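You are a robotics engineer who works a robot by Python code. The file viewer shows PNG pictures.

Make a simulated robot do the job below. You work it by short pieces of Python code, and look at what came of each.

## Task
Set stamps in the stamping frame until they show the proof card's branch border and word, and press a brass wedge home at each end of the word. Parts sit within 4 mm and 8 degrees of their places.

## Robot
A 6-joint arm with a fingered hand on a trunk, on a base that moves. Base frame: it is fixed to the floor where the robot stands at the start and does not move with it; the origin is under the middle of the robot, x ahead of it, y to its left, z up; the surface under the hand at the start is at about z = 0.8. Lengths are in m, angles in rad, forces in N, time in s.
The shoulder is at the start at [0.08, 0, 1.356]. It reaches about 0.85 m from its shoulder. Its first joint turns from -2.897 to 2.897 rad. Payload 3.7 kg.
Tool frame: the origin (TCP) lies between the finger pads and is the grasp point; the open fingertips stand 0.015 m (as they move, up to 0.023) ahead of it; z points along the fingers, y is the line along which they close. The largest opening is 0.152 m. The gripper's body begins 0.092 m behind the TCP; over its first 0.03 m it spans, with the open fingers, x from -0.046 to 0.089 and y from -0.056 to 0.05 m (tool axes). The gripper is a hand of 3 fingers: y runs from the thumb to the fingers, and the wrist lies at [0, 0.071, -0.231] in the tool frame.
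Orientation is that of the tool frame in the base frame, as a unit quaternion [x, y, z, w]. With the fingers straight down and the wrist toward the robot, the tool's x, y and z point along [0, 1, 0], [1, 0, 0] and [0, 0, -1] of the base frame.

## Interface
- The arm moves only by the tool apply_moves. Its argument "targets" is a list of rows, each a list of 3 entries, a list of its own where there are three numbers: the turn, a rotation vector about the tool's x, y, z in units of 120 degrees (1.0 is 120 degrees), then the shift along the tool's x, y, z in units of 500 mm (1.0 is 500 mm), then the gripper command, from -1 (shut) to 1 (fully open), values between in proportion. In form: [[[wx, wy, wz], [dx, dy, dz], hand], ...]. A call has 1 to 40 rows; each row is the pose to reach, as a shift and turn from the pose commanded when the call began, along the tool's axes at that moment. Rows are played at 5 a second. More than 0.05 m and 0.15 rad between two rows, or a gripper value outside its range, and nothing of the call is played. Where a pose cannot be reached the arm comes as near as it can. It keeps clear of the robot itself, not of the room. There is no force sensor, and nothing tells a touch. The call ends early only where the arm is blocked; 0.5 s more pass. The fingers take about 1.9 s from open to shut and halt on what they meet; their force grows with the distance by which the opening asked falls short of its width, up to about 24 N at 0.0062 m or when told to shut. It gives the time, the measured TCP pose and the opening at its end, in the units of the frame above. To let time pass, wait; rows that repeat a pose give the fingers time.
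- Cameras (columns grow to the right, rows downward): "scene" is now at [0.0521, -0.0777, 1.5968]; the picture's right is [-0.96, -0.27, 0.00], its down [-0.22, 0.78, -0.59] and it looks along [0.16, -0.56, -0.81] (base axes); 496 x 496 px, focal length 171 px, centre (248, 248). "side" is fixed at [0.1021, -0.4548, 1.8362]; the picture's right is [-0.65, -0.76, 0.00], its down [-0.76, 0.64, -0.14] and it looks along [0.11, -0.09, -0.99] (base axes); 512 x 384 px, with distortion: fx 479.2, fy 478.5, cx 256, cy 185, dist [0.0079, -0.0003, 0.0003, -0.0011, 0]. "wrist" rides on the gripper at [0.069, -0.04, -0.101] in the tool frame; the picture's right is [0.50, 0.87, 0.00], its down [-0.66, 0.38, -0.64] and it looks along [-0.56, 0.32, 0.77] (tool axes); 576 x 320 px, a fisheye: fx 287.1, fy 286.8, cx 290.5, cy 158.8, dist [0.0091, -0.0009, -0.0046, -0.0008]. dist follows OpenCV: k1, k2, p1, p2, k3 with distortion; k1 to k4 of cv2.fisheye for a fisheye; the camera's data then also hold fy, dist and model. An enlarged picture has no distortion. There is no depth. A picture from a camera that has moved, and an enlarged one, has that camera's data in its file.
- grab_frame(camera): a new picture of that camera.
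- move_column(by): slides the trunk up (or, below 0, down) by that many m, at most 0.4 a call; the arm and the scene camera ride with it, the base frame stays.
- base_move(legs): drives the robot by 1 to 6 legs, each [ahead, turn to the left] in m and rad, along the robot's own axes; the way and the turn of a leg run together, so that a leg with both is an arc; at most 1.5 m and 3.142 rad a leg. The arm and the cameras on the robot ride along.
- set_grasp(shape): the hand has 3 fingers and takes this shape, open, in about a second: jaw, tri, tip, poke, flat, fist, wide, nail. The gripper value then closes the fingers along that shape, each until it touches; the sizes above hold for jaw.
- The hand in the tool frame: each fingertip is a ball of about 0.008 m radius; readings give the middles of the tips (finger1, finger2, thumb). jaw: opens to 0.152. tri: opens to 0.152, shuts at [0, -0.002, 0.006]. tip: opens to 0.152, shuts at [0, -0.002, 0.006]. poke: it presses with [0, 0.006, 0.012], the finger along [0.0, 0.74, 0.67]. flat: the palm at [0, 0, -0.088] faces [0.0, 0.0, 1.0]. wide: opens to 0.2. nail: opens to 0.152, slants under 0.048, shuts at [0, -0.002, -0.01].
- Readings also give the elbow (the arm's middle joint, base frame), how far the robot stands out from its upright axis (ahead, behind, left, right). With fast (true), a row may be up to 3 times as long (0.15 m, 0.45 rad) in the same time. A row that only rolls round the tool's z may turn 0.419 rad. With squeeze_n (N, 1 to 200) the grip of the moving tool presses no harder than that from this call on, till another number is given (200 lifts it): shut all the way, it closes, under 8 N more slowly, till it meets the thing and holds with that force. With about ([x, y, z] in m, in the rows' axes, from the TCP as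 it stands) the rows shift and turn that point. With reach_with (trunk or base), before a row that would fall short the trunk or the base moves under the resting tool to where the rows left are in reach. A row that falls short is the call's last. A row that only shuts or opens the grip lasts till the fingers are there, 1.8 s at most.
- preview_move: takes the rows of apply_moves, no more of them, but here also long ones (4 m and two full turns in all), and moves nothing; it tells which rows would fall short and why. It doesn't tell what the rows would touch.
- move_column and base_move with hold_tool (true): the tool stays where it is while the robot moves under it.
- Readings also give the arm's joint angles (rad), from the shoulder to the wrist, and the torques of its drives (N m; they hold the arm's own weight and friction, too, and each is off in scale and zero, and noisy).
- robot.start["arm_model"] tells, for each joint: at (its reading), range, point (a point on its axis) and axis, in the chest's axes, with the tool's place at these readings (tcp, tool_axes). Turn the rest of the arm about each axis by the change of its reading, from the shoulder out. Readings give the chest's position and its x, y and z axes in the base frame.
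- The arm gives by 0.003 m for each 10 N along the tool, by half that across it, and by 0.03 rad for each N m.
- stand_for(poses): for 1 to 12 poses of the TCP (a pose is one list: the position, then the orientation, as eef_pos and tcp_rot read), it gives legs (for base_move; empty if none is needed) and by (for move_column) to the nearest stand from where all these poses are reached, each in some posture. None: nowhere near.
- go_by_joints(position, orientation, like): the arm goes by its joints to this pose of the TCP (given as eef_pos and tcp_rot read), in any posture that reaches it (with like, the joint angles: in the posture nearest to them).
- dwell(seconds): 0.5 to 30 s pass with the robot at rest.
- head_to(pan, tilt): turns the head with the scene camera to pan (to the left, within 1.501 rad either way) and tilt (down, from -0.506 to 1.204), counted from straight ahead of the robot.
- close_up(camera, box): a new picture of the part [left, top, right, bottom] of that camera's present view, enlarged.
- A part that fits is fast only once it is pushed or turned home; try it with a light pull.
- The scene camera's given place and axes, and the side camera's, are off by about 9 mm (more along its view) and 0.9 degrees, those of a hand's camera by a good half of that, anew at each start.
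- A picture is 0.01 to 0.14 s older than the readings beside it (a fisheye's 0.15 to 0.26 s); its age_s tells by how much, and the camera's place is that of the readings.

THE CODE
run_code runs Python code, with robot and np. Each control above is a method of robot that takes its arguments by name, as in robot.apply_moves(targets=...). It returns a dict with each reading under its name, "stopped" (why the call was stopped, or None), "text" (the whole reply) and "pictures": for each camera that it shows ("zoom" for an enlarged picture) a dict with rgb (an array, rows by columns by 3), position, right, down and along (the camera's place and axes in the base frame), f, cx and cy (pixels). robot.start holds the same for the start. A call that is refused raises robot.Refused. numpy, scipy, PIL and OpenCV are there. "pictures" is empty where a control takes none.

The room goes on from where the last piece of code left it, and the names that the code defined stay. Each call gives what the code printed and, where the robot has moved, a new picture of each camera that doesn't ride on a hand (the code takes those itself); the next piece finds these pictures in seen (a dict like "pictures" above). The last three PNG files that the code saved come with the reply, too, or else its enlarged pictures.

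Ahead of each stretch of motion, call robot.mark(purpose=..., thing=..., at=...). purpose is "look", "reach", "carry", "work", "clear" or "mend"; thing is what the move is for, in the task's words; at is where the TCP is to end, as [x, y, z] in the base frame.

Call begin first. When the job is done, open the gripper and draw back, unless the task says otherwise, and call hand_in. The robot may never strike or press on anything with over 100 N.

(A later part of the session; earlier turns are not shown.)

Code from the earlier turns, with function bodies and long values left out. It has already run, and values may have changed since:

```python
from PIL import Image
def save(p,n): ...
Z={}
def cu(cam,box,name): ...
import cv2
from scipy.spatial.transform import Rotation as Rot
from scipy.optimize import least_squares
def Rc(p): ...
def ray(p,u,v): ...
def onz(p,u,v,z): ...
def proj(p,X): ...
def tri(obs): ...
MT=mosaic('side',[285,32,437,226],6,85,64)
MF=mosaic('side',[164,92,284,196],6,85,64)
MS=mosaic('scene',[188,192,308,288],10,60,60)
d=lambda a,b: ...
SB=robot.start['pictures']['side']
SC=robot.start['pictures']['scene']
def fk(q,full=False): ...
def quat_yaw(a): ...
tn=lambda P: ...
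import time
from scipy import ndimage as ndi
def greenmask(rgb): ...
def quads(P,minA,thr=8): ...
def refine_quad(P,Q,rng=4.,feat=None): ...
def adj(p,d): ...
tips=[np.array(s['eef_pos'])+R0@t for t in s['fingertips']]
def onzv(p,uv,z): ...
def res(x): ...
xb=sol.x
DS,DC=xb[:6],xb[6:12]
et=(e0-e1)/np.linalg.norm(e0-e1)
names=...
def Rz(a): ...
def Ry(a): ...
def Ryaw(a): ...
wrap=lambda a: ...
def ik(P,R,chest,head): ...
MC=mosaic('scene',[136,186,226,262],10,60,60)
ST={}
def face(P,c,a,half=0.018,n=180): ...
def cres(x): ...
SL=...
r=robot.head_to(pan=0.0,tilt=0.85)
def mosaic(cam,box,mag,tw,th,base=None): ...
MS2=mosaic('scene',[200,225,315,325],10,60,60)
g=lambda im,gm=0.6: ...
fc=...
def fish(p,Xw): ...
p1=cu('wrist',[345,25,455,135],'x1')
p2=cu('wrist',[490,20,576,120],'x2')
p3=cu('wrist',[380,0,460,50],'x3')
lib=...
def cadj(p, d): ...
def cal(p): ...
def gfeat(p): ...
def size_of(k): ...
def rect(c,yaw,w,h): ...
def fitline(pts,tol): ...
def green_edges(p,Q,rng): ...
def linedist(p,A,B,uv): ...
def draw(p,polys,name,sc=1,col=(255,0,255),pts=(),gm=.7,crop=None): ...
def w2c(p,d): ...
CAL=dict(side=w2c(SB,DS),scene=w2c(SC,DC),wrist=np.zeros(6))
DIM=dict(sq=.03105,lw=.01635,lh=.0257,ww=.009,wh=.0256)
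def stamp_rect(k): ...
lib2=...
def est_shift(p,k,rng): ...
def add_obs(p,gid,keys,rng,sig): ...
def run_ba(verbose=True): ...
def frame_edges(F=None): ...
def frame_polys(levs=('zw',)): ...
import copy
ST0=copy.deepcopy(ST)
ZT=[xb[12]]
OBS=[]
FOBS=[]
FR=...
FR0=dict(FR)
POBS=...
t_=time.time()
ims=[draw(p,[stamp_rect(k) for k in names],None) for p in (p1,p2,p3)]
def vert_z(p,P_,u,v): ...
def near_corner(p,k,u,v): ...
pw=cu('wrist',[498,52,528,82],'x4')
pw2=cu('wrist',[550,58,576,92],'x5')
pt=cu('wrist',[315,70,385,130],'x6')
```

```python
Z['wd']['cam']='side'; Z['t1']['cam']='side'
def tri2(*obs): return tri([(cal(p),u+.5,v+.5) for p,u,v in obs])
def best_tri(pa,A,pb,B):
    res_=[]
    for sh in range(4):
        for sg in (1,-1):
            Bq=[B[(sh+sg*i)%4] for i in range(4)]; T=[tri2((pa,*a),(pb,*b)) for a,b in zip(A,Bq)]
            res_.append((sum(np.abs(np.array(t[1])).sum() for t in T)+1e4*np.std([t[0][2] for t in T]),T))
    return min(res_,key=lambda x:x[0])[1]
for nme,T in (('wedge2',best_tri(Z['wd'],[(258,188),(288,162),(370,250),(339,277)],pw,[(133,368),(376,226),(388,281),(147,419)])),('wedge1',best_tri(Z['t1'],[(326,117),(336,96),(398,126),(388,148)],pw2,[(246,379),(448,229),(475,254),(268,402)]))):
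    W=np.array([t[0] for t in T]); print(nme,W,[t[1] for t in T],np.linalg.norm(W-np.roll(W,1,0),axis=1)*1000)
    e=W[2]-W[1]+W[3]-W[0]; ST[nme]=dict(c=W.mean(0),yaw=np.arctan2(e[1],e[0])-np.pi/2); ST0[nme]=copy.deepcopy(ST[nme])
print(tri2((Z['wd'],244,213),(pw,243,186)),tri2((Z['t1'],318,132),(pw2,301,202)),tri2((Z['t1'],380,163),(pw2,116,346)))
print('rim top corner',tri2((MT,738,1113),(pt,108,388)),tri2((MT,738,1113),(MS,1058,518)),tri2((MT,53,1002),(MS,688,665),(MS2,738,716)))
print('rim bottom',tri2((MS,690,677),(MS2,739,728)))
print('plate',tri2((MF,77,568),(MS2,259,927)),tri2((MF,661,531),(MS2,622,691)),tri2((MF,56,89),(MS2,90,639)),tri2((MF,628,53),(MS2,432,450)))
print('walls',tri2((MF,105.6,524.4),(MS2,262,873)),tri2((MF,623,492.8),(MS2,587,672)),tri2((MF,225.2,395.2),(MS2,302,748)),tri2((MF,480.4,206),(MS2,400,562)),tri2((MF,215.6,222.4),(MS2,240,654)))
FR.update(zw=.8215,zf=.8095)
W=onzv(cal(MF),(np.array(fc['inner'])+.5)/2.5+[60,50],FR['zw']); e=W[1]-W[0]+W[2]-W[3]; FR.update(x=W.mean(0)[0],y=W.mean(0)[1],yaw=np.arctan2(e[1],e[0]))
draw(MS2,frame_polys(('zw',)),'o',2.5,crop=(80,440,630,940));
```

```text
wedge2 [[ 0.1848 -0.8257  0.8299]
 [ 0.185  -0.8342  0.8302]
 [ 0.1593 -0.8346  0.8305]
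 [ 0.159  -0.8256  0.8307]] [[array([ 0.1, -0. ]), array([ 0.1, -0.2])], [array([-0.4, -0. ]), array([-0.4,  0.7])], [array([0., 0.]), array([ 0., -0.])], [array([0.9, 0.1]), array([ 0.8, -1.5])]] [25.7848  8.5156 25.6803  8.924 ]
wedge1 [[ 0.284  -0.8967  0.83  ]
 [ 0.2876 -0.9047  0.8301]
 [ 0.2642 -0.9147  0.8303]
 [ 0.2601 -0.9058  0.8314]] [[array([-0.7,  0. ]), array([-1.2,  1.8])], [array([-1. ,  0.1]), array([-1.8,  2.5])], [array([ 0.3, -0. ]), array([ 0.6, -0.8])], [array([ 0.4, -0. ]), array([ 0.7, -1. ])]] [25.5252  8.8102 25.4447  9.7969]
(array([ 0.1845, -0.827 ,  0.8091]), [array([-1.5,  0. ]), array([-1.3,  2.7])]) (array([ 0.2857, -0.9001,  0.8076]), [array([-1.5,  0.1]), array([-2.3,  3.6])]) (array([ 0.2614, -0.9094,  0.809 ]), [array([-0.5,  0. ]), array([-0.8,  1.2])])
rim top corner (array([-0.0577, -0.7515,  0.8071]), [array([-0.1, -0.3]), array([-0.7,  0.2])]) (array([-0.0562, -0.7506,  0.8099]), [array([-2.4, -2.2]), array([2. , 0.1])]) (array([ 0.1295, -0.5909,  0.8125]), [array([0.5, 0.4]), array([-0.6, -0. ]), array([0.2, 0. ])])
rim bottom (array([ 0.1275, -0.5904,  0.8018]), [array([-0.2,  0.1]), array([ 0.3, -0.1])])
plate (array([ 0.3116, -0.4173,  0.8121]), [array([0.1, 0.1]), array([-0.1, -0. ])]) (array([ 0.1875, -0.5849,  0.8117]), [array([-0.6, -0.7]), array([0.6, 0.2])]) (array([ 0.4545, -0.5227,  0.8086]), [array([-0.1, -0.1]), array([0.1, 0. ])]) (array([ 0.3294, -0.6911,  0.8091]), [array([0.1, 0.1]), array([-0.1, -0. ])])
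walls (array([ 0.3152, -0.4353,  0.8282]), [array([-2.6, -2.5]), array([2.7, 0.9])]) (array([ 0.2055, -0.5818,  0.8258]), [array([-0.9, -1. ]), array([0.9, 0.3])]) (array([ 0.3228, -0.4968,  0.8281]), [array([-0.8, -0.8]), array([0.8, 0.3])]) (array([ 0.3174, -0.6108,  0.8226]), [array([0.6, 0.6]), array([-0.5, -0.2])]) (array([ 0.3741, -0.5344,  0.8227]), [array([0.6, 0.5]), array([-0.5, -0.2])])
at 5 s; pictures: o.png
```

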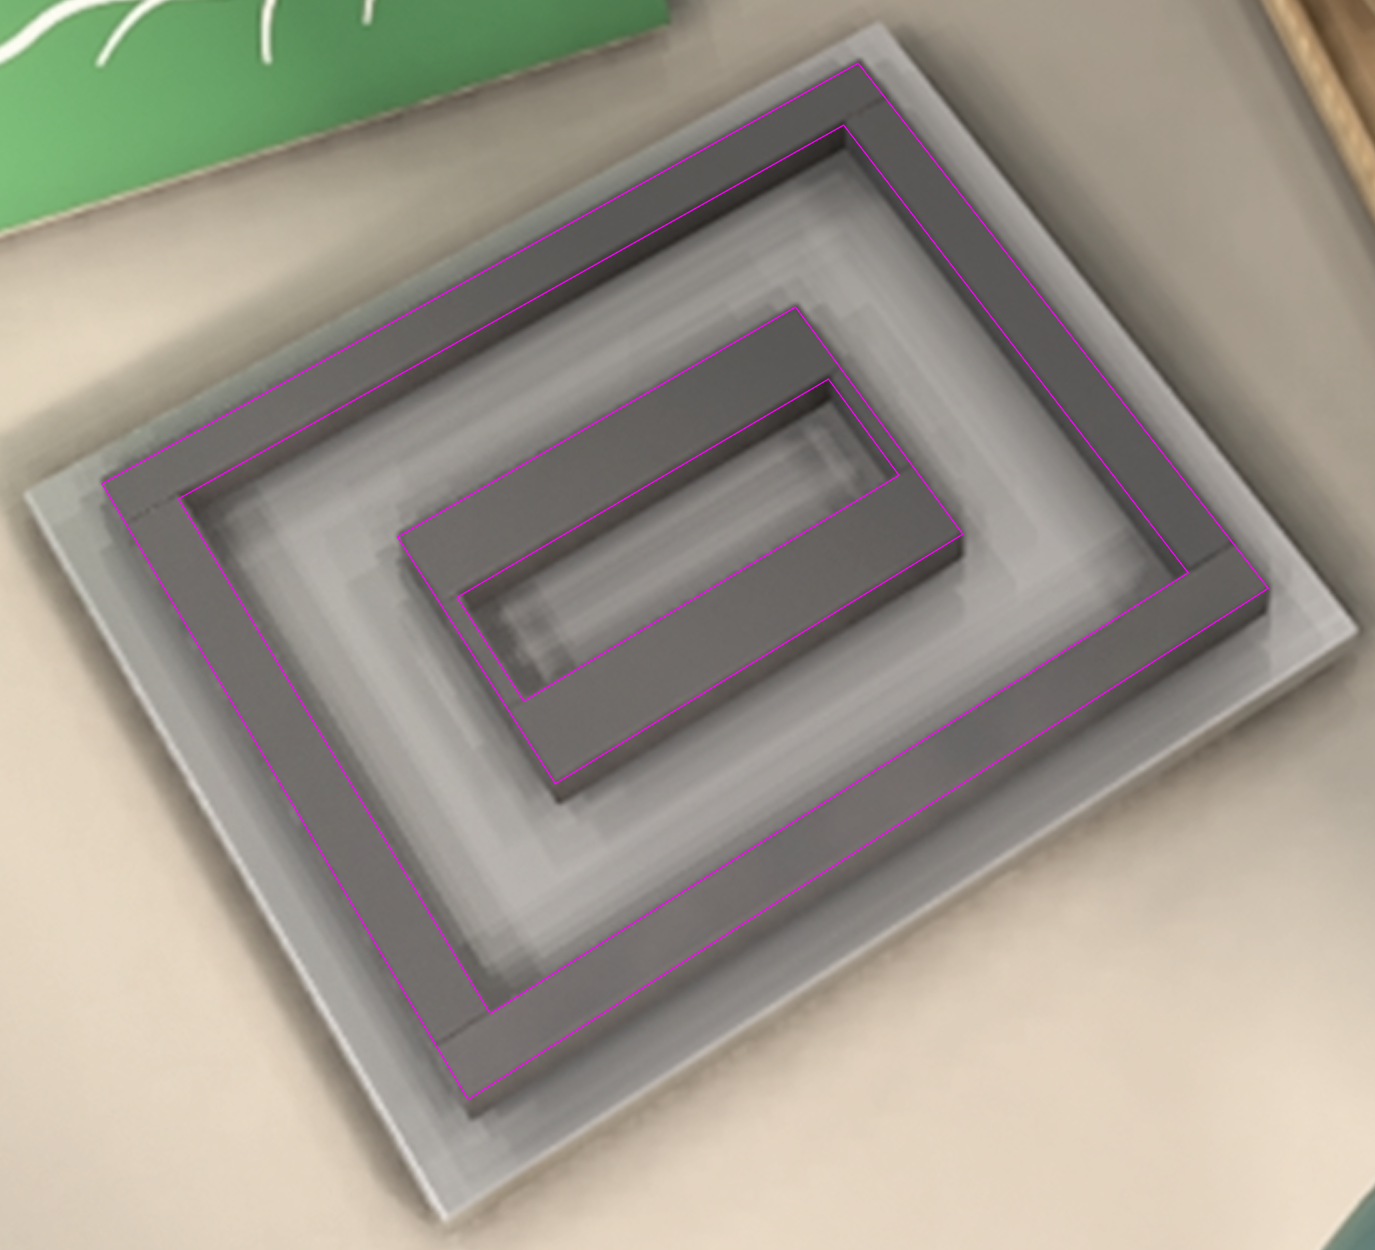

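```python
lib3=r'''
PITCH=.0321; LP=.0170
def fpos(x,y): return np.array([FR['x'],FR['y'],0])+Rz(FR['yaw'])@[x,y,0]
def fxy(P): return (Rz(FR['yaw']).T@(np.asarray(P)-[FR['x'],FR['y'],0]))[:2]
SLOT={}
for (i,j),(ty,ro) in SL.items(): SLOT[(i,j)]=dict(ty=ty,ro=np.radians(ro),xy=(i*PITCH,j*PITCH))
for n,k in enumerate('NOEL'): SLOT[k]=dict(ty=k,ro=0.,xy=((n-1.5)*LP,0))
SLOT['wL']=dict(ty='wedge',ro=0.,xy=(-.039,0)); SLOT['wR']=dict(ty='wedge',ro=0.,xy=(.039,0))
def rdist(P,c,yaw,w,h):
    q=np.abs((Rz(yaw).T@(np.asarray(P)-c))[:2])-[w/2,h/2]; return np.linalg.norm(np.maximum(q,0))+min(q.max(),0)
FD=np.array([[.866,.5,0],[-.866,.5,0],[0,-1,0]])
def eq_grip(w,h,rb=.008):
    # w: size along tool x, h: along tool y. gives the centre's offset along tool y and the tips' radius
    from scipy.optimize import brentq
    def rf(cy): return brentq(lambda r_: rdist(FD[0]*r_,np.array([0,cy,0]),0,w,h)-rb,0.002,.06)
    cy=brentq(lambda cy: rf(cy)-(h/2+rb-cy),-.008,.009); return cy,h/2+rb-cy
def grip_of(k,g_):
    w,h=size_of(k)
    if g_%2==0: w,h=h,w      # tool y along the stamp's x
    return eq_grip(w,h)
def good_ik(P,R,zs,side=None,q4min=.45,mg=.04):
    out=[]
    for q,m,el,D in ik(P,R,np.array([CH[0],CH[1],zs]),HD):
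        if q[5]<0 and q[3]>q4min and m>mg and el[2]>.93 and (side is None or np.sign(q[6])==side): out.append(q)
    return out
def zrange(P,R,side=None,**kw): 
    z=[zs for zs in np.arange(1.02,1.46,.01) if good_ik(P,R,zs,side,**kw) and good_ik(np.asarray(P)+[0,0,.03],R,zs,side,**kw)]
    return (round(float(min(z)),2),round(float(max(z)),2)) if z else None
def psi(P,hd): 
    sh=np.array([CH[0],CH[1],0])+Rz(HD)@[.08,0,0]; return np.degrees(wrap(hd-np.arctan2(P[1]-sh[1],P[0]-sh[0])-np.pi))
def pick_clear(k,g_,others,extra=.004):
    cy,r_=grip_of(k,g_); hd=ST[k]['yaw']+g_*np.pi/2; R=Ryaw(hd); P=ST[k]['c']-R@[0,cy,0]
    return min([rdist(P+R@(f*(r_+extra)),ST[o]['c'],ST[o]['yaw'],*size_of(o))-.008 for f in FD for o in others if o!=k]+[.05])
'''
exec(lib3)
CH=np.array(r['chest position']); HD=np.arctan2(r['chest axes'][0][1],r['chest axes'][0][0]); print(CH,HD,[x[0] for x in ik(r['eef_pos'],Rot.from_quat(r['tcp_rot']).as_matrix(),CH,HD)])
for k,g_ in (('cornA',0),('N',0),('N',1),('wedge1',0),('wedge1',1)): print(k,g_,np.array(grip_of(k,g_))*1000)
ZG=ZT[0]+.006
for sk,v in SLOT.items():
    P=fpos(*v['xy'])+[0,0,ZG+.008]; print(sk,[(int(psi(P,FR['yaw']+g_*np.pi/2)),zrange(P,Ryaw(FR['yaw']+g_*np.pi/2))) for g_ in range(4)])
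allk=list(ST)
for k in allk:
    o=[]
    for g_ in range(4):
        cy,r_=grip_of(k,g_); hd=ST[k]['yaw']+g_*np.pi/2; P=ST[k]['c']-Ryaw(hd)@[0,cy,0]; P[2]=ZG
        o.append((int(psi(P,hd)),zrange(P,Ryaw(hd)),round(float(pick_clear(k,g_,allk)*1000),1)))
    print(k,o)
```

```text
[ 0.0925 -0.0652  1.3559] -1.2234606185542725 [array([ 0.5671,  1.3531,  0.    ,  0.0426, -0.3848, -1.9858, -0.6148])]
cornA 0 [-3.4957 27.0788]
N 0 [-4.2883 20.5284]
N 1 [ 2.11  18.753]
wedge1 0 [-4.0661 16.5661]
wedge1 1 [ 6.3658 14.4342]
(-2, 1.5) [(108, (1.35, 1.4)), (-161, None), (-71, (1.23, 1.45)), (18, (1.22, 1.45))]
(-1, 1.5) [(111, (1.35, 1.38)), (-158, None), (-68, (1.2, 1.45)), (21, (1.21, 1.45))]
(0, 1.5) [(114, (1.34, 1.35)), (-155, None), (-65, (1.18, 1.44)), (24, (1.2, 1.45))]
(1, 1.5) [(118, None), (-151, None), (-61, (1.15, 1.43)), (28, (1.18, 1.45))]
(2, 1.5) [(121, None), (-148, None), (-58, (1.13, 1.41)), (31, (1.17, 1.44))]
(2, 0.5) [(123, None), (-146, None), (-56, (1.17, 1.45)), (33, (1.19, 1.45))]
(2, -0.5) [(125, None), (-144, None), (-54, (1.2, 1.45)), (35, (1.21, 1.45))]
(2, -1.5) [(127, (1.41, 1.41)), (-142, None), (-52, (1.22, 1.45)), (37, (1.23, 1.45))]
(1, -1.5) [(124, (1.42, 1.44)), (-145, None), (-55, (1.23, 1.45)), (34, (1.24, 1.45))]
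(0, -1.5) [(120, (1.43, 1.45)), (-149, None), (-59, (1.24, 1.45)), (30, (1.25, 1.45))]
(-1, -1.5) [(116, (1.43, 1.45)), (-153, None), (-63, (1.26, 1.45)), (26, (1.26, 1.45))]
(-2, -1.5) [(112, (1.43, 1.45)), (-157, None), (-67, (1.28, 1.45)), (22, (1.26, 1.45))]
(-2, -0.5) [(110, (1.41, 1.45)), (-159, None), (-69, (1.27, 1.45)), (20, (1.25, 1.45))]
(-2, 0.5) [(109, (1.38, 1.44)), (-160, None), (-70, (1.25, 1.45)), (19, (1.24, 1.45))]
N [(114, (1.39, 1.43)), (-155, None), (-65, (1.23, 1.45)), (24, (1.24, 1.45))]
O [(116, (1.39, 1.42)), (-153, None), (-63, (1.22, 1.45)), (26, (1.23, 1.45))]
E [(118, (1.39, 1.41)), (-151, None), (-61, (1.21, 1.45)), (28, (1.23, 1.45))]
L [(120, (1.38, 1.39)), (-149, None), (-59, (1.2, 1.45)), (30, (1.22, 1.45))]
wL [(113, (1.4, 1.44)), (-156, None), (-66, (1.24, 1.45)), (23, (1.24, 1.45))]
wR [(121, (1.38, 1.38)), (-148, None), (-58, (1.19, 1.45)), (31, (1.21, 1.45))]
E [(152, None, 20.7), (-117, None, 9.5), (-27, None, 16.4), (62, None, 26.4)]
star1 [(-145, None, 4.7), (-55, None, 4.7), (34, None, 3.8), (124, None, 7.1)]
berryA [(30, None, -4.7), (120, None, 11.8), (-149, None, 11.7), (-59, None, 2.8)]
twigA [(-70, None, 1.9), (20, None, -3.8), (110, None, 4.7), (-160, None, 8.2)]
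berryB [(30, None, 10.9), (121, None, 3.5), (-149, None, -4.6), (-59, None, 11.2)]
star2 [(123, None, 1.0), (-147, None, -2.5), (-57, None, 4.4), (32, None, 4.8)]
berryC [(-161, None, -6.0), (-71, None, -2.8), (18, (1.02, 1.19), -6.8), (108, None, 4.3)]
cornA [(-75, None, 0.7), (14, None, 0.3), (104, None, 8.5), (-165, None, -0.2)]
twigB [(40, (1.02, 1.28), 8.0), (130, None, -0.2), (-140, None, -2.0), (-50, (1.02, 1.26), -0.3)]
L [(123, None, 3.0), (-146, None, 1.0), (-57, None, 4.3), (33, None, 6.0)]
twigC [(-154, None, 15.0), (-64, None, 9.5), (26, (1.02, 1.21), 7.5), (116, None, 0.4)]
cornB [(42, (1.07, 1.34), -0.9), (132, None, 17.0), (-138, None, 6.4), (-48, (1.06, 1.32), -1.1)]
cornC [(131, None, 0.6), (-138, None, -0.9), (-49, (1.16, 1.42), 7.9), (41, (1.17, 1.43), 13.3)]
cornD [(114, None, 0.4), (-156, None, 14.6), (-66, None, 4.7), (24, None, -1.2)]
berryD [(-55, (1.02, 1.2), 0.5), (34, (1.02, 1.27), 3.9), (124, None, 10.0), (-145, None, 0.6)]
leafA [(-147, None, 3.1), (-57, (1.1, 1.36), 6.9), (33, (1.14, 1.4), 10.0), (123, None, 3.6)]
leafB [(-24, (1.21, 1.45), 13.2), (66, (1.19, 1.44), 3.4), (156, None, -2.6), (-114, (1.34, 1.35), 3.0)]
O [(111, None, 22.7), (-158, None, 13.6), (-69, None, 2.1), (21, (1.02, 1.22), 9.6)]
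twigD [(145, None, 13.0), (-125, None, 7.3), (-35, (1.1, 1.36), 12.7), (55, (1.06, 1.32), 15.1)]
N [(40, (1.17, 1.44), 3.0), (129, None, 2.9), (-140, None, 6.8), (-49, (1.16, 1.42), 4.2)]
wedge2 [(-4, None, -3.4), (85, None, 5.4), (176, None, 3.5), (-93, None, 2.8)]
wedge1 [(10, None, 19.7), (100, None, 15.2), (-169, None, 12.8), (-79, None, 8.7)]
at 5 s; pictures: none, as the robot has not moved
```

```python
def shoulder(): return np.array([CH[0],CH[1],0])+Rz(HD)@[.08,0,0]
def leanR(P,hd,lam):
    o=np.asarray(P)-shoulder(); o[2]=0; o/=np.linalg.norm(o); return Rot.from_rotvec(np.cross([0,0,-1.],o)*lam).as_matrix()@Ryaw(hd)
for sk,v in SLOT.items():
    P=fpos(*v['xy'])+[0,0,ZG+.008]; print(sk,[zrange(P,leanR(P,FR['yaw'],np.radians(l)),mg=.06,q4min=.5) for l in (0,2,4,6,8)])
print()
for k in ('E','L','berryA','berryB','twigA','cornA','cornD','wedge1','wedge2'):
    P=ST[k]['c'].copy();P[2]=ZG; o=P-shoulder(); b=np.arctan2(o[1],o[0]); 
    print(k,round(np.hypot(o[0],o[1]),3),[min([l for l in range(0,60,2) if zrange(P,leanR(P,b+np.pi+np.radians(ps),np.radians(l)),q4min=.3)]+[99]) for ps in (15,30,45,60)])
```

```text
(-2, 1.5) [(1.36, 1.4), (1.36, 1.41), (1.36, 1.42), (1.35, 1.43), (1.35, 1.44)]
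(-1, 1.5) [(1.35, 1.37), (1.35, 1.39), (1.35, 1.4), (1.35, 1.41), (1.35, 1.42)]
(0, 1.5) [(1.34, 1.34), (1.35, 1.36), (1.35, 1.37), (1.35, 1.39), (1.35, 1.4)]
(1, 1.5) [None, None, (1.33, 1.34), (1.34, 1.36), (1.34, 1.37)]
(2, 1.5) [None, None, None, (1.32, 1.32), (1.32, 1.34)]
(2, 0.5) [None, None, None, (1.36, 1.37), (1.36, 1.38)]
(2, -0.5) [None, None, (1.39, 1.4), (1.39, 1.41), (1.39, 1.42)]
(2, -1.5) [(1.41, 1.41), (1.42, 1.42), (1.42, 1.43), (1.42, 1.44), (1.42, 1.45)]
(1, -1.5) [(1.43, 1.44), (1.43, 1.45), (1.43, 1.45), (1.43, 1.45), (1.42, 1.45)]
(0, -1.5) [(1.44, 1.45), (1.44, 1.45), (1.43, 1.45), (1.43, 1.45), (1.43, 1.45)]
(-1, -1.5) [(1.44, 1.45), (1.44, 1.45), (1.43, 1.45), (1.43, 1.45), (1.43, 1.45)]
(-2, -1.5) [(1.44, 1.45), (1.44, 1.45), (1.43, 1.45), (1.43, 1.45), (1.42, 1.45)]
(-2, -0.5) [(1.42, 1.45), (1.41, 1.45), (1.41, 1.45), (1.41, 1.45), (1.4, 1.45)]
(-2, 0.5) [(1.39, 1.44), (1.39, 1.45), (1.38, 1.45), (1.38, 1.45), (1.38, 1.45)]
N [(1.4, 1.43), (1.4, 1.44), (1.4, 1.45), (1.4, 1.45), (1.39, 1.45)]
O [(1.4, 1.42), (1.4, 1.43), (1.4, 1.44), (1.39, 1.45), (1.39, 1.45)]
E [(1.39, 1.4), (1.39, 1.42), (1.39, 1.43), (1.39, 1.44), (1.39, 1.45)]
L [(1.39, 1.39), (1.39, 1.4), (1.39, 1.41), (1.39, 1.43), (1.39, 1.44)]
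wL [(1.4, 1.44), (1.4, 1.45), (1.4, 1.45), (1.4, 1.45), (1.39, 1.45)]
wR [None, (1.38, 1.39), (1.38, 1.4), (1.39, 1.41), (1.38, 1.43)]

E 0.749 [20, 22, 26, 30]
L 0.738 [18, 20, 24, 28]
berryA 0.721 [12, 16, 18, 22]
berryB 0.667 [0, 2, 4, 8]
twigA 0.799 [38, 42, 46, 50]
cornA 0.718 [12, 14, 18, 22]
cornD 0.678 [2, 4, 6, 10]
wedge1 0.78 [30, 34, 38, 42]
wedge2 0.692 [6, 8, 10, 14]
at 5 s; pictures: none, as the robot has not moved
```

```python
lib4=r'''
FA=np.radians([60,-60,180])
def grip_geo(k,face):
    w,h=size_of(k)
    if face%2==0: w,h=h,w
    cy,r_=eq_grip(w,h); return -cy,r_          # shift of the centre toward the lone finger, tips' radius
def grip_pose(k,face,lone,c=None,yaw=None):
    c=ST[k]['c'] if c is None else c; yaw=ST[k]['yaw'] if yaw is None else yaw
    s_,r_=grip_geo(k,face); a=yaw+face*np.pi/2
    return np.asarray(c)-s_*np.array([np.cos(a),np.sin(a),0]),wrap(a-FA[lone]),r_
def tips_xy(P,hd,r_): return [np.asarray(P)+r_*np.array([np.cos(hd+a),np.sin(hd+a),0]) for a in FA]
def clear_of(k,face,others,extra=.004):
    P,hd,r_=grip_pose(k,face,2)
    return min([rdist(t,ST[o]['c'],ST[o]['yaw'],*size_of(o))-.008 for t in tips_xy(P,hd,r_+extra) for o in others if o!=k]+[.05])
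def gval(r_): return float(np.clip((2*(r_-.008))/.152*2-1,-1,1))
S={}
def upd(r_):
    global CH,HD
    S['r']=r_; S['P']=np.array(r_['eef_pos']); S['R']=Rot.from_quat(r_['tcp_rot']).as_matrix(); S['q']=np.array(r_['joint angles']); S['tips']=np.array(r_['fingertips'])
    CH=np.array(r_['chest position']); HD=np.arctan2(r_['chest axes'][0][1],r_['chest axes'][0][0])
    if r_['stopped']: print('STOPPED',r_['stopped'])
def show():
    r_=S['r']; e=Rot.from_matrix(S['R']@S['Rc'].T).as_rotvec()
    print('t',r_['clock'],'P',S['P'],'err mm',((S['P']-S['Pc'])*1000).round(1),'rot err deg',np.degrees(e).round(2),'q',S['q'],'zs',CH[2],'w',r_['grip_width'],'tip r',(np.hypot(S['tips'][:,0],S['tips'][:,1])*1000).round(1),'z',(S['tips'][:,2]*1000).round(1))
def rows_of(poses):
    return [[(Rot.from_matrix(S['Rc'].T@R).as_rotvec()/np.radians(120)).tolist(),(S['Rc'].T@(np.asarray(P)-S['Pc'])/.5).tolist(),float(g_)] for P,R,g_ in poses]
def play(poses,**kw):
    r_=robot.apply_moves(targets=rows_of(poses),**kw); upd(r_)
    S['Pc'],S['Rc'],S['g']=np.array(poses[-1][0],float),poses[-1][1],poses[-1][2]; show(); return r_
def slerp(Ra,Rb,u): return Rot.from_rotvec(Rot.from_matrix(Rb@Ra.T).as_rotvec()*u).as_matrix()@Ra
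def sm(u,a=0,b=1): u=np.clip((u-a)/(b-a),0,1); return u*u*(3-2*u)
def timed(fn,v=.04,w=.135,v0=.008,v1=.004,acc=.012):
    # fn(u)->(P,R,g); rows with ramps at both ends
    us=np.linspace(0,1,401); T=[fn(u) for u in us]
    ds=np.array([max(np.linalg.norm(T[i+1][0]-T[i][0]),Rot.from_matrix(T[i+1][1]@T[i][1].T).magnitude()*v/w,1e-7) for i in range(400)]); s_=np.r_[0,np.cumsum(ds)]; m=(s_[1:]+s_[:-1])/2
    sp=np.minimum(v,np.minimum(np.sqrt(v0**2+2*acc*m),np.sqrt(v1**2+2*acc*(s_[-1]-m)))); t=np.r_[0,np.cumsum(ds/sp)]; n=max(1,int(np.ceil(t[-1])))
    return [fn(u) for u in np.interp(np.arange(1,n+1)/n*t[-1],t,us)]
def line(P1,R1,g1=None,start=None,**kw):
    P0_,R0_,g0=start or (S['Pc'],S['Rc'],S['g']); g1=g0 if g1 is None else g1; P1=np.asarray(P1,float)
    return timed(lambda u:(P0_+(P1-P0_)*u,slerp(R0_,R1,u),g0+(g1-g0)*u),**kw)
def arch(P1,R1,g1=None,up=.02,down=.02,top=None,start=None,**kw):
    # straight up, a rounded way over, straight down
    P0_,R0_,g0=start or (S['Pc'],S['Rc'],S['g']); g1=g0 if g1 is None else g1; P1=np.asarray(P1,float)
    A=P0_+[0,0,up]; B=P1+[0,0,down]; top=max(A[2],B[2])+.02 if top is None else top; h=(top-(A[2]+B[2])/8)/.75
    C1=np.array([A[0],A[1],max(h,A[2])]); C2=np.array([B[0],B[1],max(h,B[2])])
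    def fn(u):
        if u<.1: return P0_+(A-P0_)*u/.1,R0_,g0
        if u>.9: return B+(P1-B)*(u-.9)/.1,R1,g1
        t=(u-.1)/.8; e=sm(t)
        return (1-t)**3*A+3*(1-t)**2*t*C1+3*(1-t)*t*t*C2+t**3*B,slerp(R0_,R1,e),g0+(g1-g0)*e
    return timed(fn,**kw)
def check(poses,zs=None):
    q=S['q'].copy(); mm=9; q4=9; ez=9; jump=0
    for P,R,g_ in poses:
        so=ik(P,R,np.array([CH[0],CH[1],CH[2] if zs is None else zs]),HD)
        so=[x for x in so if x[0][5]<0 and x[0][3]>.235]
        if not so: print('no ik at',P); return False
        x=min(so,key=lambda x:np.abs(x[0]-q).max()); jump=max(jump,np.abs(x[0]-q).max()); q=x[0]; mm=min(mm,x[1]); q4=min(q4,q[3]); ez=min(ez,x[2][2])
    print('rows',len(poses),'margin %.3f q4 %.2f elbow z %.3f step %.2f'%(mm,q4,ez,jump)); return jump<.6
def mark(pu,th,at): robot.mark(purpose=pu,thing=th,at=[round(float(v),4) for v in at])
'''
exec(lib4); upd(r)
k='leafA'
for face in range(4):
    print(face,round(clear_of(k,face,allk)*1000,1),[int(psi(*grip_pose(k,face,l)[:2])) for l in range(3)])
P,hd,r_=grip_pose(k,0,2); print(P,np.degrees(hd),r_)
Ph=np.array([P[0],P[1],0.935]); qs=good_ik(Ph,Ryaw(hd),CH[2]); print(qs)
for u in np.linspace(0,1,11):
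    q=S['q']*(1-u)+qs[0]*u; p,R=fk(q); p=CH+Rz(HD)@p; R=Rz(HD)@R; T=p+S['tips']@R.T
    print(round(u,1),tn(p),'min tip z',T[:,2].min().round(3),'min t',(T@et).min().round(3),'tilt',np.degrees(np.arccos(-R[2,2])).round(0))
```

```text
0 10.0 [153, -86, 33]
1 3.6 [-116, 3, 123]
2 3.1 [-27, 92, -147]
3 6.9 [62, -177, -57]
[ 0.0881 -0.6994  0.8313] 119.91467917237418 0.02707881881747885
[array([ 0.4814,  0.6865,  0.    ,  1.2136,  0.4151, -1.3343,  2.506 ])]
0.0 [-0.4511  0.4705  1.0053] min tip z 0.999 min t -0.534 tilt 0.0
0.1 [-0.4845  0.4924  0.9901] min tip z 0.972 min t -0.567 tilt 13.0
0.2 [-0.5112  0.5077  0.982 ] min tip z 0.95 min t -0.586 tilt 23.0
0.3 [-0.5289  0.5165  0.9777] min tip z 0.933 min t -0.589 tilt 32.0
0.4 [-0.5361  0.5203  0.9739] min tip z 0.92 min t -0.576 tilt 37.0
0.5 [-0.5327  0.5216  0.9683] min tip z 0.911 min t -0.587 tilt 39.0
0.6 [-0.5189  0.5238  0.9599] min tip z 0.906 min t -0.587 tilt 37.0
0.7 [-0.496   0.5298  0.9495] min tip z 0.904 min t -0.573 tilt 32.0
0.8 [-0.4656  0.5421  0.9395] min tip z 0.906 min t -0.544 tilt 24.0
0.9 [-0.4296  0.5616  0.9334] min tip z 0.915 min t -0.504 tilt 13.0
1.0 [-0.3902  0.5871  0.935 ] min tip z 0.929 min t -0.454 tilt 0.0
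at 5 s; pictures: none, as the robot has not moved
```

```python
Ph=np.array([P[0],P[1],0.945]); qs=good_ik(Ph,Ryaw(hd),CH[2])
mark('reach','leaf stamp',[P[0],P[1],ZG])
r=robot.go_by_joints(position=Ph.tolist(),orientation=Rot.from_matrix(Ryaw(hd)).as_quat().tolist(),like=qs[0].tolist()); upd(r)
S['Pc'],S['Rc'],S['g']=Ph,Ryaw(hd),1.0; show()
a=robot.grab_frame(camera='wrist'); w2=a['pictures']['wrist']; Image.fromarray(w2['rgb']).resize((1152,640),Image.LANCZOS).save('w2.png')
```

```text
t 9.4 P [ 0.0885 -0.6997  0.9453] err mm [ 0.4 -0.3  0.3] rot err deg [-0.03  0.11  0.1 ] q [ 0.48   0.693  0.     1.234  0.41  -1.36   2.519] zs 1.3581 w 0.152 tip r [83.8 83.7 83.6] z [6.  6.5 5.8]
at 9 s; pictures: scene, side, w2.png
```

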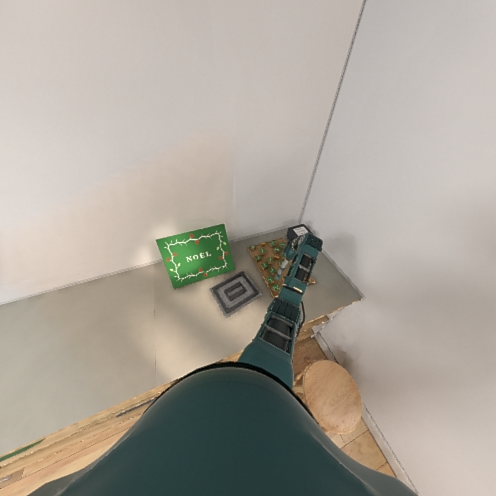

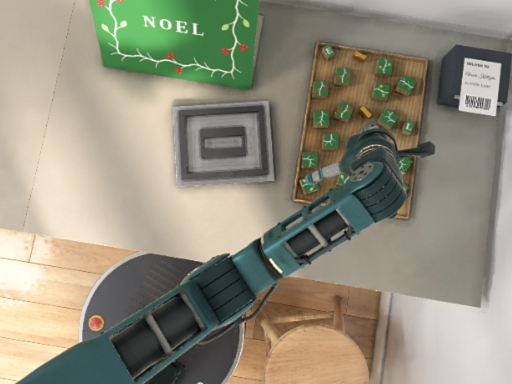

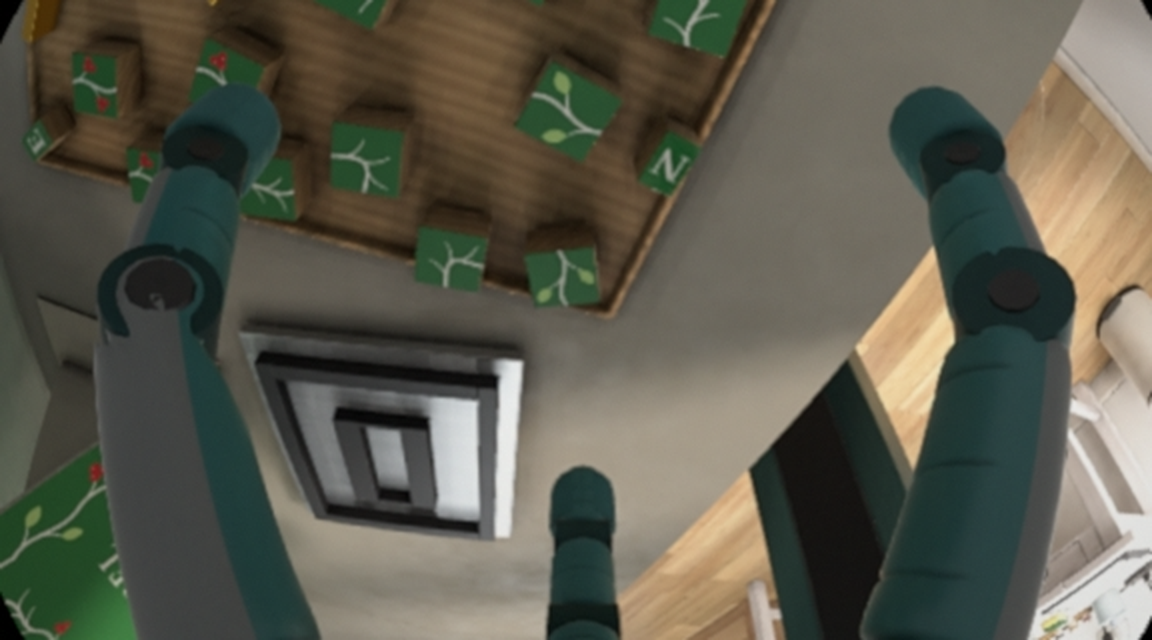

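```python
lib5=r'''
def wshot(W,pad=6,base=None,minsz=0):
    base=base or robot.grab_frame(camera='wrist')['pictures']['wrist']; base['cam']='wrist'
    uv=fish(cal(base),np.asarray(W).reshape(-1,3)); lo=uv.min(0)-pad; hi=uv.max(0)+pad; c=(lo+hi)/2; h=np.maximum((hi-lo)/2,minsz/2); lo,hi=c-h,c+h
    box=[int(max(0,lo[0])),int(max(0,lo[1])),int(min(576,hi[0])),int(min(320,hi[1]))]
    p=robot.close_up(camera='wrist',box=box)['pictures']['zoom']; p['cam']='wrist'; return p
def fshot(cam,W,tw=None):
    base=robot.grab_frame(camera=cam)['pictures'][cam]; base['cam']=cam; uv=proj(cal(base),np.asarray(W).reshape(-1,3)); lo=uv.min(0); hi=uv.max(0); c=(lo+hi)/2
    w,h=(85,64) if cam=='side' else (60,60); k=max(1,(hi-lo)[0]*1.1/w,(hi-lo)[1]*1.1/h) if tw is None else tw/w; w,h=w*k,h*k
    l=int(np.clip(c[0]-w/2,0,base['rgb'].shape[1]-w)); t=int(np.clip(c[1]-h/2,0,base['rgb'].shape[0]-h))
    p=robot.close_up(camera=cam,box=[l,t,int(l+w),int(t+h)])['pictures']['zoom']; p['cam']=cam; return p
def gray_edge(p,A,B,rng,pol=0,minc=6,n=60,f0=.05,f1=.95):
    if 'gr' not in p: gfeat(p); p['gr']=cv2.GaussianBlur(np.sqrt(p['rgb'].astype('f4').mean(2)*255),(0,0),1.0)
    g_=p['gr']; H,W=g_.shape; pc=cal(p); pts=[]; ss=np.arange(-rng-3,rng+3.01,.25); a=p['rgb']
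    for f in np.linspace(f0,f1,n):
        X_=A+f*(B-A)
        if (X_-pc['position'])@pc['along']<.02: continue
        o=proj(pc,X_)-.5; t=proj(pc,X_+(B-A)*.01)-.5-o; t/=np.linalg.norm(t); nn=np.array([t[1],-t[0]])
        xy=o+ss[:,None]*nn
        if xy.min()<3 or xy[:,0].max()>W-4 or xy[:,1].max()>H-4: continue
        ii=xy.round().astype(int); px=a[ii[:,1],ii[:,0]].astype(int)
        if ((px.max(1)-px.min(1))>.3*px.max(1)+6).any(): continue
        v=np.mean([ndi.map_coordinates(g_,[xy[:,1]+t[1]*k,xy[:,0]+t[0]*k],order=1) for k in (-2,0,2)],0)
        dv=v[12:]-v[:-12]; dv=np.abs(dv) if pol==0 else dv*pol; j=np.argmax(dv[6:-6])+6
        if dv[j]<minc or j in (6,len(dv)-7): continue
        w=np.clip(dv[j-6:j+7]-.5*dv[j],0,None); pts.append(o+nn*(w@ss[j:j+13])/w.sum()+.5)
    if len(pts)<8: return None
    r_=fitline(pts,.6); return r_ if r_ and r_[1]>=max(8,.4*len(pts)) else None
def sil_edges(p):
    # top edges that hide the lighter floor behind them
    o=np.array(cal(p)['position']); out=[]
    for (nme,lev,i),(A,B) in frame_edges().items():
        if lev!='t': continue
        t=(B-A)/np.linalg.norm(B-A); nout=np.array([-t[1],t[0],0])*(1 if nme in('isl','outer') else -1)   # from wall to air
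        if (o-A)@nout<-.002: out.append(((nme,lev,i),A,B,1 if nme in('isl','outer') else -1))
    return out
def add_fobs(p,gid,rng,sig,skip=(),store=True):
    meta={a:p[a] for a in ('position','right','down','along','f','cx','cy','cam')}; out=[]
    for k,A,B,pol in sil_edges(p):
        if (k[0],k[2]) in skip: continue
        e=gray_edge(p,A,B,rng,pol)
        if e: out.append((meta,gid,k,e[0],sig))
    if store: FOBS.extend(out)
    return out
def run_ba(verbose=True):
    keys=sorted({o[2] for o in OBS}); gids=sorted({o[1] for o in OBS}|{o[1] for o in FOBS}); ki={k:i for i,k in enumerate(keys)}; gi={g_:i for i,g_ in enumerate(gids)}
    cams=['side','scene','wrist']; nk=len(keys); fk_=list(FR)
    x0=np.r_[np.concatenate([CAL[c] for c in cams]),ZT[0],DIM['sq'],DIM['lw'],DIM['lh'],np.concatenate([[*ST0[k]['c'][:2],ST0[k]['yaw']] for k in keys]),np.zeros(6*len(gids)),[FR[k] for k in fk_]]
    o_g=22+3*nk; o_f=o_g+6*len(gids)
    AL=[(o[0],o[1],o[4],o[5]) for o in OBS]+[(o[0],o[1],o[3],o[4]) for o in FOBS]
    Rn=np.array([Rc(a[0]) for a in AL]); On=np.array([a[0]['position'] for a in AL]); ci=np.array([cams.index(a[0]['cam']) for a in AL]); g_i=np.array([gi[a[1]] for a in AL])
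    UV=np.array([np.c_[(a[2][:,0]-a[0]['cx'])/a[0]['f'],(a[2][:,1]-a[0]['cy'])/a[0]['f'],[1,1]] for a in AL]); wt=np.array([a[0]['f']/a[3] for a in AL])
    oi=np.array([ki[o[2]] for o in OBS]); ei=np.array([o[3] for o in OBS]); let=np.array([k in 'NOEL' for k in keys]); U=np.array([[-1,1],[1,1],[1,-1],[-1,-1]])/2
    gs=np.array([{'side':(1e-5,1e-5),'scene':(.0003,.0006),'wrist':(.0002,.0008)}[g_.split('_')[0]] for g_ in gids]).repeat(3,1)
    PR=[(Rc(p),np.array(p['position'])) for p,_,_,_ in POBS]
    def f(x):
        C=x[:18].reshape(3,6); G=x[o_g:o_f].reshape(-1,6); F=dict(zip(fk_,x[o_f:])); d=C[ci]+G[g_i]
        O=On+np.einsum('nij,nj->ni',Rn,d[:,:3]); R=Rn@Rot.from_rotvec(d[:,3:]).as_matrix()
        K=x[22:o_g].reshape(-1,3); sz=np.where(let[:,None],x[20:22],x[19]); L_=U[None]*sz[:,None]; c,s_=np.cos(K[:,2])[:,None],np.sin(K[:,2])[:,None]
        Q=np.stack([K[:,0:1]+c*L_[...,0]-s_*L_[...,1],K[:,1:2]+s_*L_[...,0]+c*L_[...,1],np.full((nk,4),x[18])],-1)
        A,B=Q[oi,ei],Q[oi,(ei+1)%4]
        if FOBS:
            E_=frame_edges(F); A=np.r_[A,[E_[o[2]][0] for o in FOBS]]; B=np.r_[B,[E_[o[2]][1] for o in FOBS]]
        nn=np.einsum('ni,nij->nj',np.cross(A-O,B-O),R); r=[(np.einsum('nkj,nj->nk',UV,nn)*(wt/np.hypot(nn[:,0],nn[:,1]))[:,None]).ravel()]
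        RC=Rot.from_rotvec(C[:,3:]).as_matrix()
        for (p,P_,uv,sig),(R_,o_) in zip(POBS,PR):
            j=cams.index(p['cam']); q=((P_-o_)@R_-C[j,:3])@RC[j]; r.append((np.array([p['cx'],p['cy']])+p['f']*q[:2]/q[2]-uv)/sig)
        r.append((C/np.array([[.006,.01],[.006,.01],[.003,.006]]).repeat(3,1)).ravel()); r.append((G/gs).ravel()); r.append([(F[k]-FR0[k])/(.01 if k in('x','y','yaw','zw') else .0003) for k in fk_])
        for fn in XRES: r.append(fn(C))
        return np.concatenate(r)
    x=x0.copy()
    for it in range(6):
        r0=f(x); J=np.array([(f(x+np.eye(len(x))[i]*1e-6)-r0)/1e-6 for i in range(len(x))]).T; w=np.ones(len(r0))
        if it>0: w[:2*len(AL)]=1/np.sqrt(1+(r0[:2*len(AL)]/1.5)**2)
        dx=np.linalg.lstsq(J*w[:,None],-r0*w,rcond=None)[0]; x+=dx
    r0=f(x)
    for i,c in enumerate(cams): CAL[c]=x[6*i:6*i+6]
    ZT[0]=x[18]; DIM.update(sq=x[19],lw=x[20],lh=x[21]); FR.update(zip(fk_,x[o_f:]))
    for k,i in ki.items():
        ST0[k]['c']=np.r_[x[22+3*i:24+3*i],x[18]]; ST0[k]['yaw']=x[24+3*i]
        if k in ST and not ST[k].get('moved'): ST[k]['c']=ST0[k]['c'].copy(); ST[k]['yaw']=ST0[k]['yaw']
    sd=np.sqrt(np.diag(np.linalg.inv(J.T@J)))
    if verbose:
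        for i,c in enumerate(cams): print(c,(CAL[c]*1000).round(2),'sd',(sd[6*i:6*i+6]*1000).round(2))
        print('zt %.5f sd %.5f'%(ZT[0],sd[18]),{k:round(float(v)*1000,2) for k,v in DIM.items()}); print({k:round(float(v),5) for k,v in FR.items()})
        rr=r0[:2*len(AL)].reshape(-1,2)
        for g_ in gids:
            m=g_i==gi[g_]; print(g_,m.sum(),'rms',np.sqrt(np.mean(rr[m]**2)).round(2),'dpose',(x[o_g+6*gi[g_]:o_g+6*gi[g_]+6]*1000).round(2))
        bad=[((o[1],o[2]),rr[len(OBS)+i].round(1)) for i,o in enumerate(FOBS) if np.abs(rr[len(OBS)+i]).max()>2]+[((o[1],o[2],o[3]),rr[i].round(1)) for i,o in enumerate(OBS) if np.abs(rr[i]).max()>2]
        print('bad',bad); print('pts',r0[2*len(AL):2*len(AL)+2*len(POBS)].round(1))
'''
exec(lib5); XRES=[]
shots=[]
for grp in (['leafA'],['N'],['leafB'],['cornC'],['cornB'],['berryA']):
    p=wshot([stamp_rect(k) for k in grp],8,minsz=70); shots.append(p); print(grp,add_obs(p,'wrist_2',grp,30,1.),round(p['f']))
pf=wshot(frame_polys()[3],6)
Image.fromarray(np.vstack([np.hstack([draw(p,[stamp_rect(k) for k in names],None) for p in shots[i:i+3]]) for i in (0,3)])).save('o.png')
run_ba(); draw(pf,frame_polys(),'o2',2);
```

```text
['leafA'] 2 2052
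['N'] 4 2099
['leafB'] 4 2149
['cornC'] 2 2149
['cornB'] 2 1875
['berryA'] 3 743
side [ 8.33 -1.27  6.08 -6.92 -1.51 -0.85] sd [2.4  1.55 1.42 1.59 2.42 1.67]
scene [12.89 -7.53  2.38  9.67  5.77  2.5 ] sd [1.34 1.4  1.24 1.06 1.41 1.5 ]
wrist [-0.57  0.45  0.73  4.35  6.98 -4.18] sd [0.25 1.38 1.47 1.16 1.28 1.52]
zt 0.83214 sd 0.00234 {'sq': 31.17, 'lw': 16.46, 'lh': 25.72, 'ww': 9.0, 'wh': 25.6}
{'x': 0.3209, 'y': -0.5543, 'yaw': -2.20784, 'zw': 0.824, 'zf': 0.812, 'inner_w': 0.1603, 'inner_h': 0.1277, 'isl_w': 0.0948, 'isl_h': 0.0631, 'slot_w': 0.0879, 'slot_h': 0.02665, 'outer_w': 0.1829, 'outer_h': 0.1511}
scene_0 80 rms 0.23 dpose [ 0.08 -0.03  0.09 -0.04  0.11 -0.15]
scene_1 56 rms 0.2 dpose [-0.01 -0.01 -0.07  0.15  0.01  0.19]
side_0 80 rms 0.31 dpose [ 0. -0.  0.  0.  0.  0.]
wrist_1 49 rms 0.47 dpose [-0.01  0.26 -0.36 -0.98 -1.61  2.08]
wrist_2 17 rms 0.97 dpose [ 0.01 -0.26  0.37  1.06  1.73 -2.16]
bad [(('wrist_2', 'berryA', 1), array([2.7, 3.1]))]
pts [ 0.1  2.6 -1.2 -1.7 -0.9 -0.5  0.2  1.1]
at 9 s; pictures: o.png, o2.png
```

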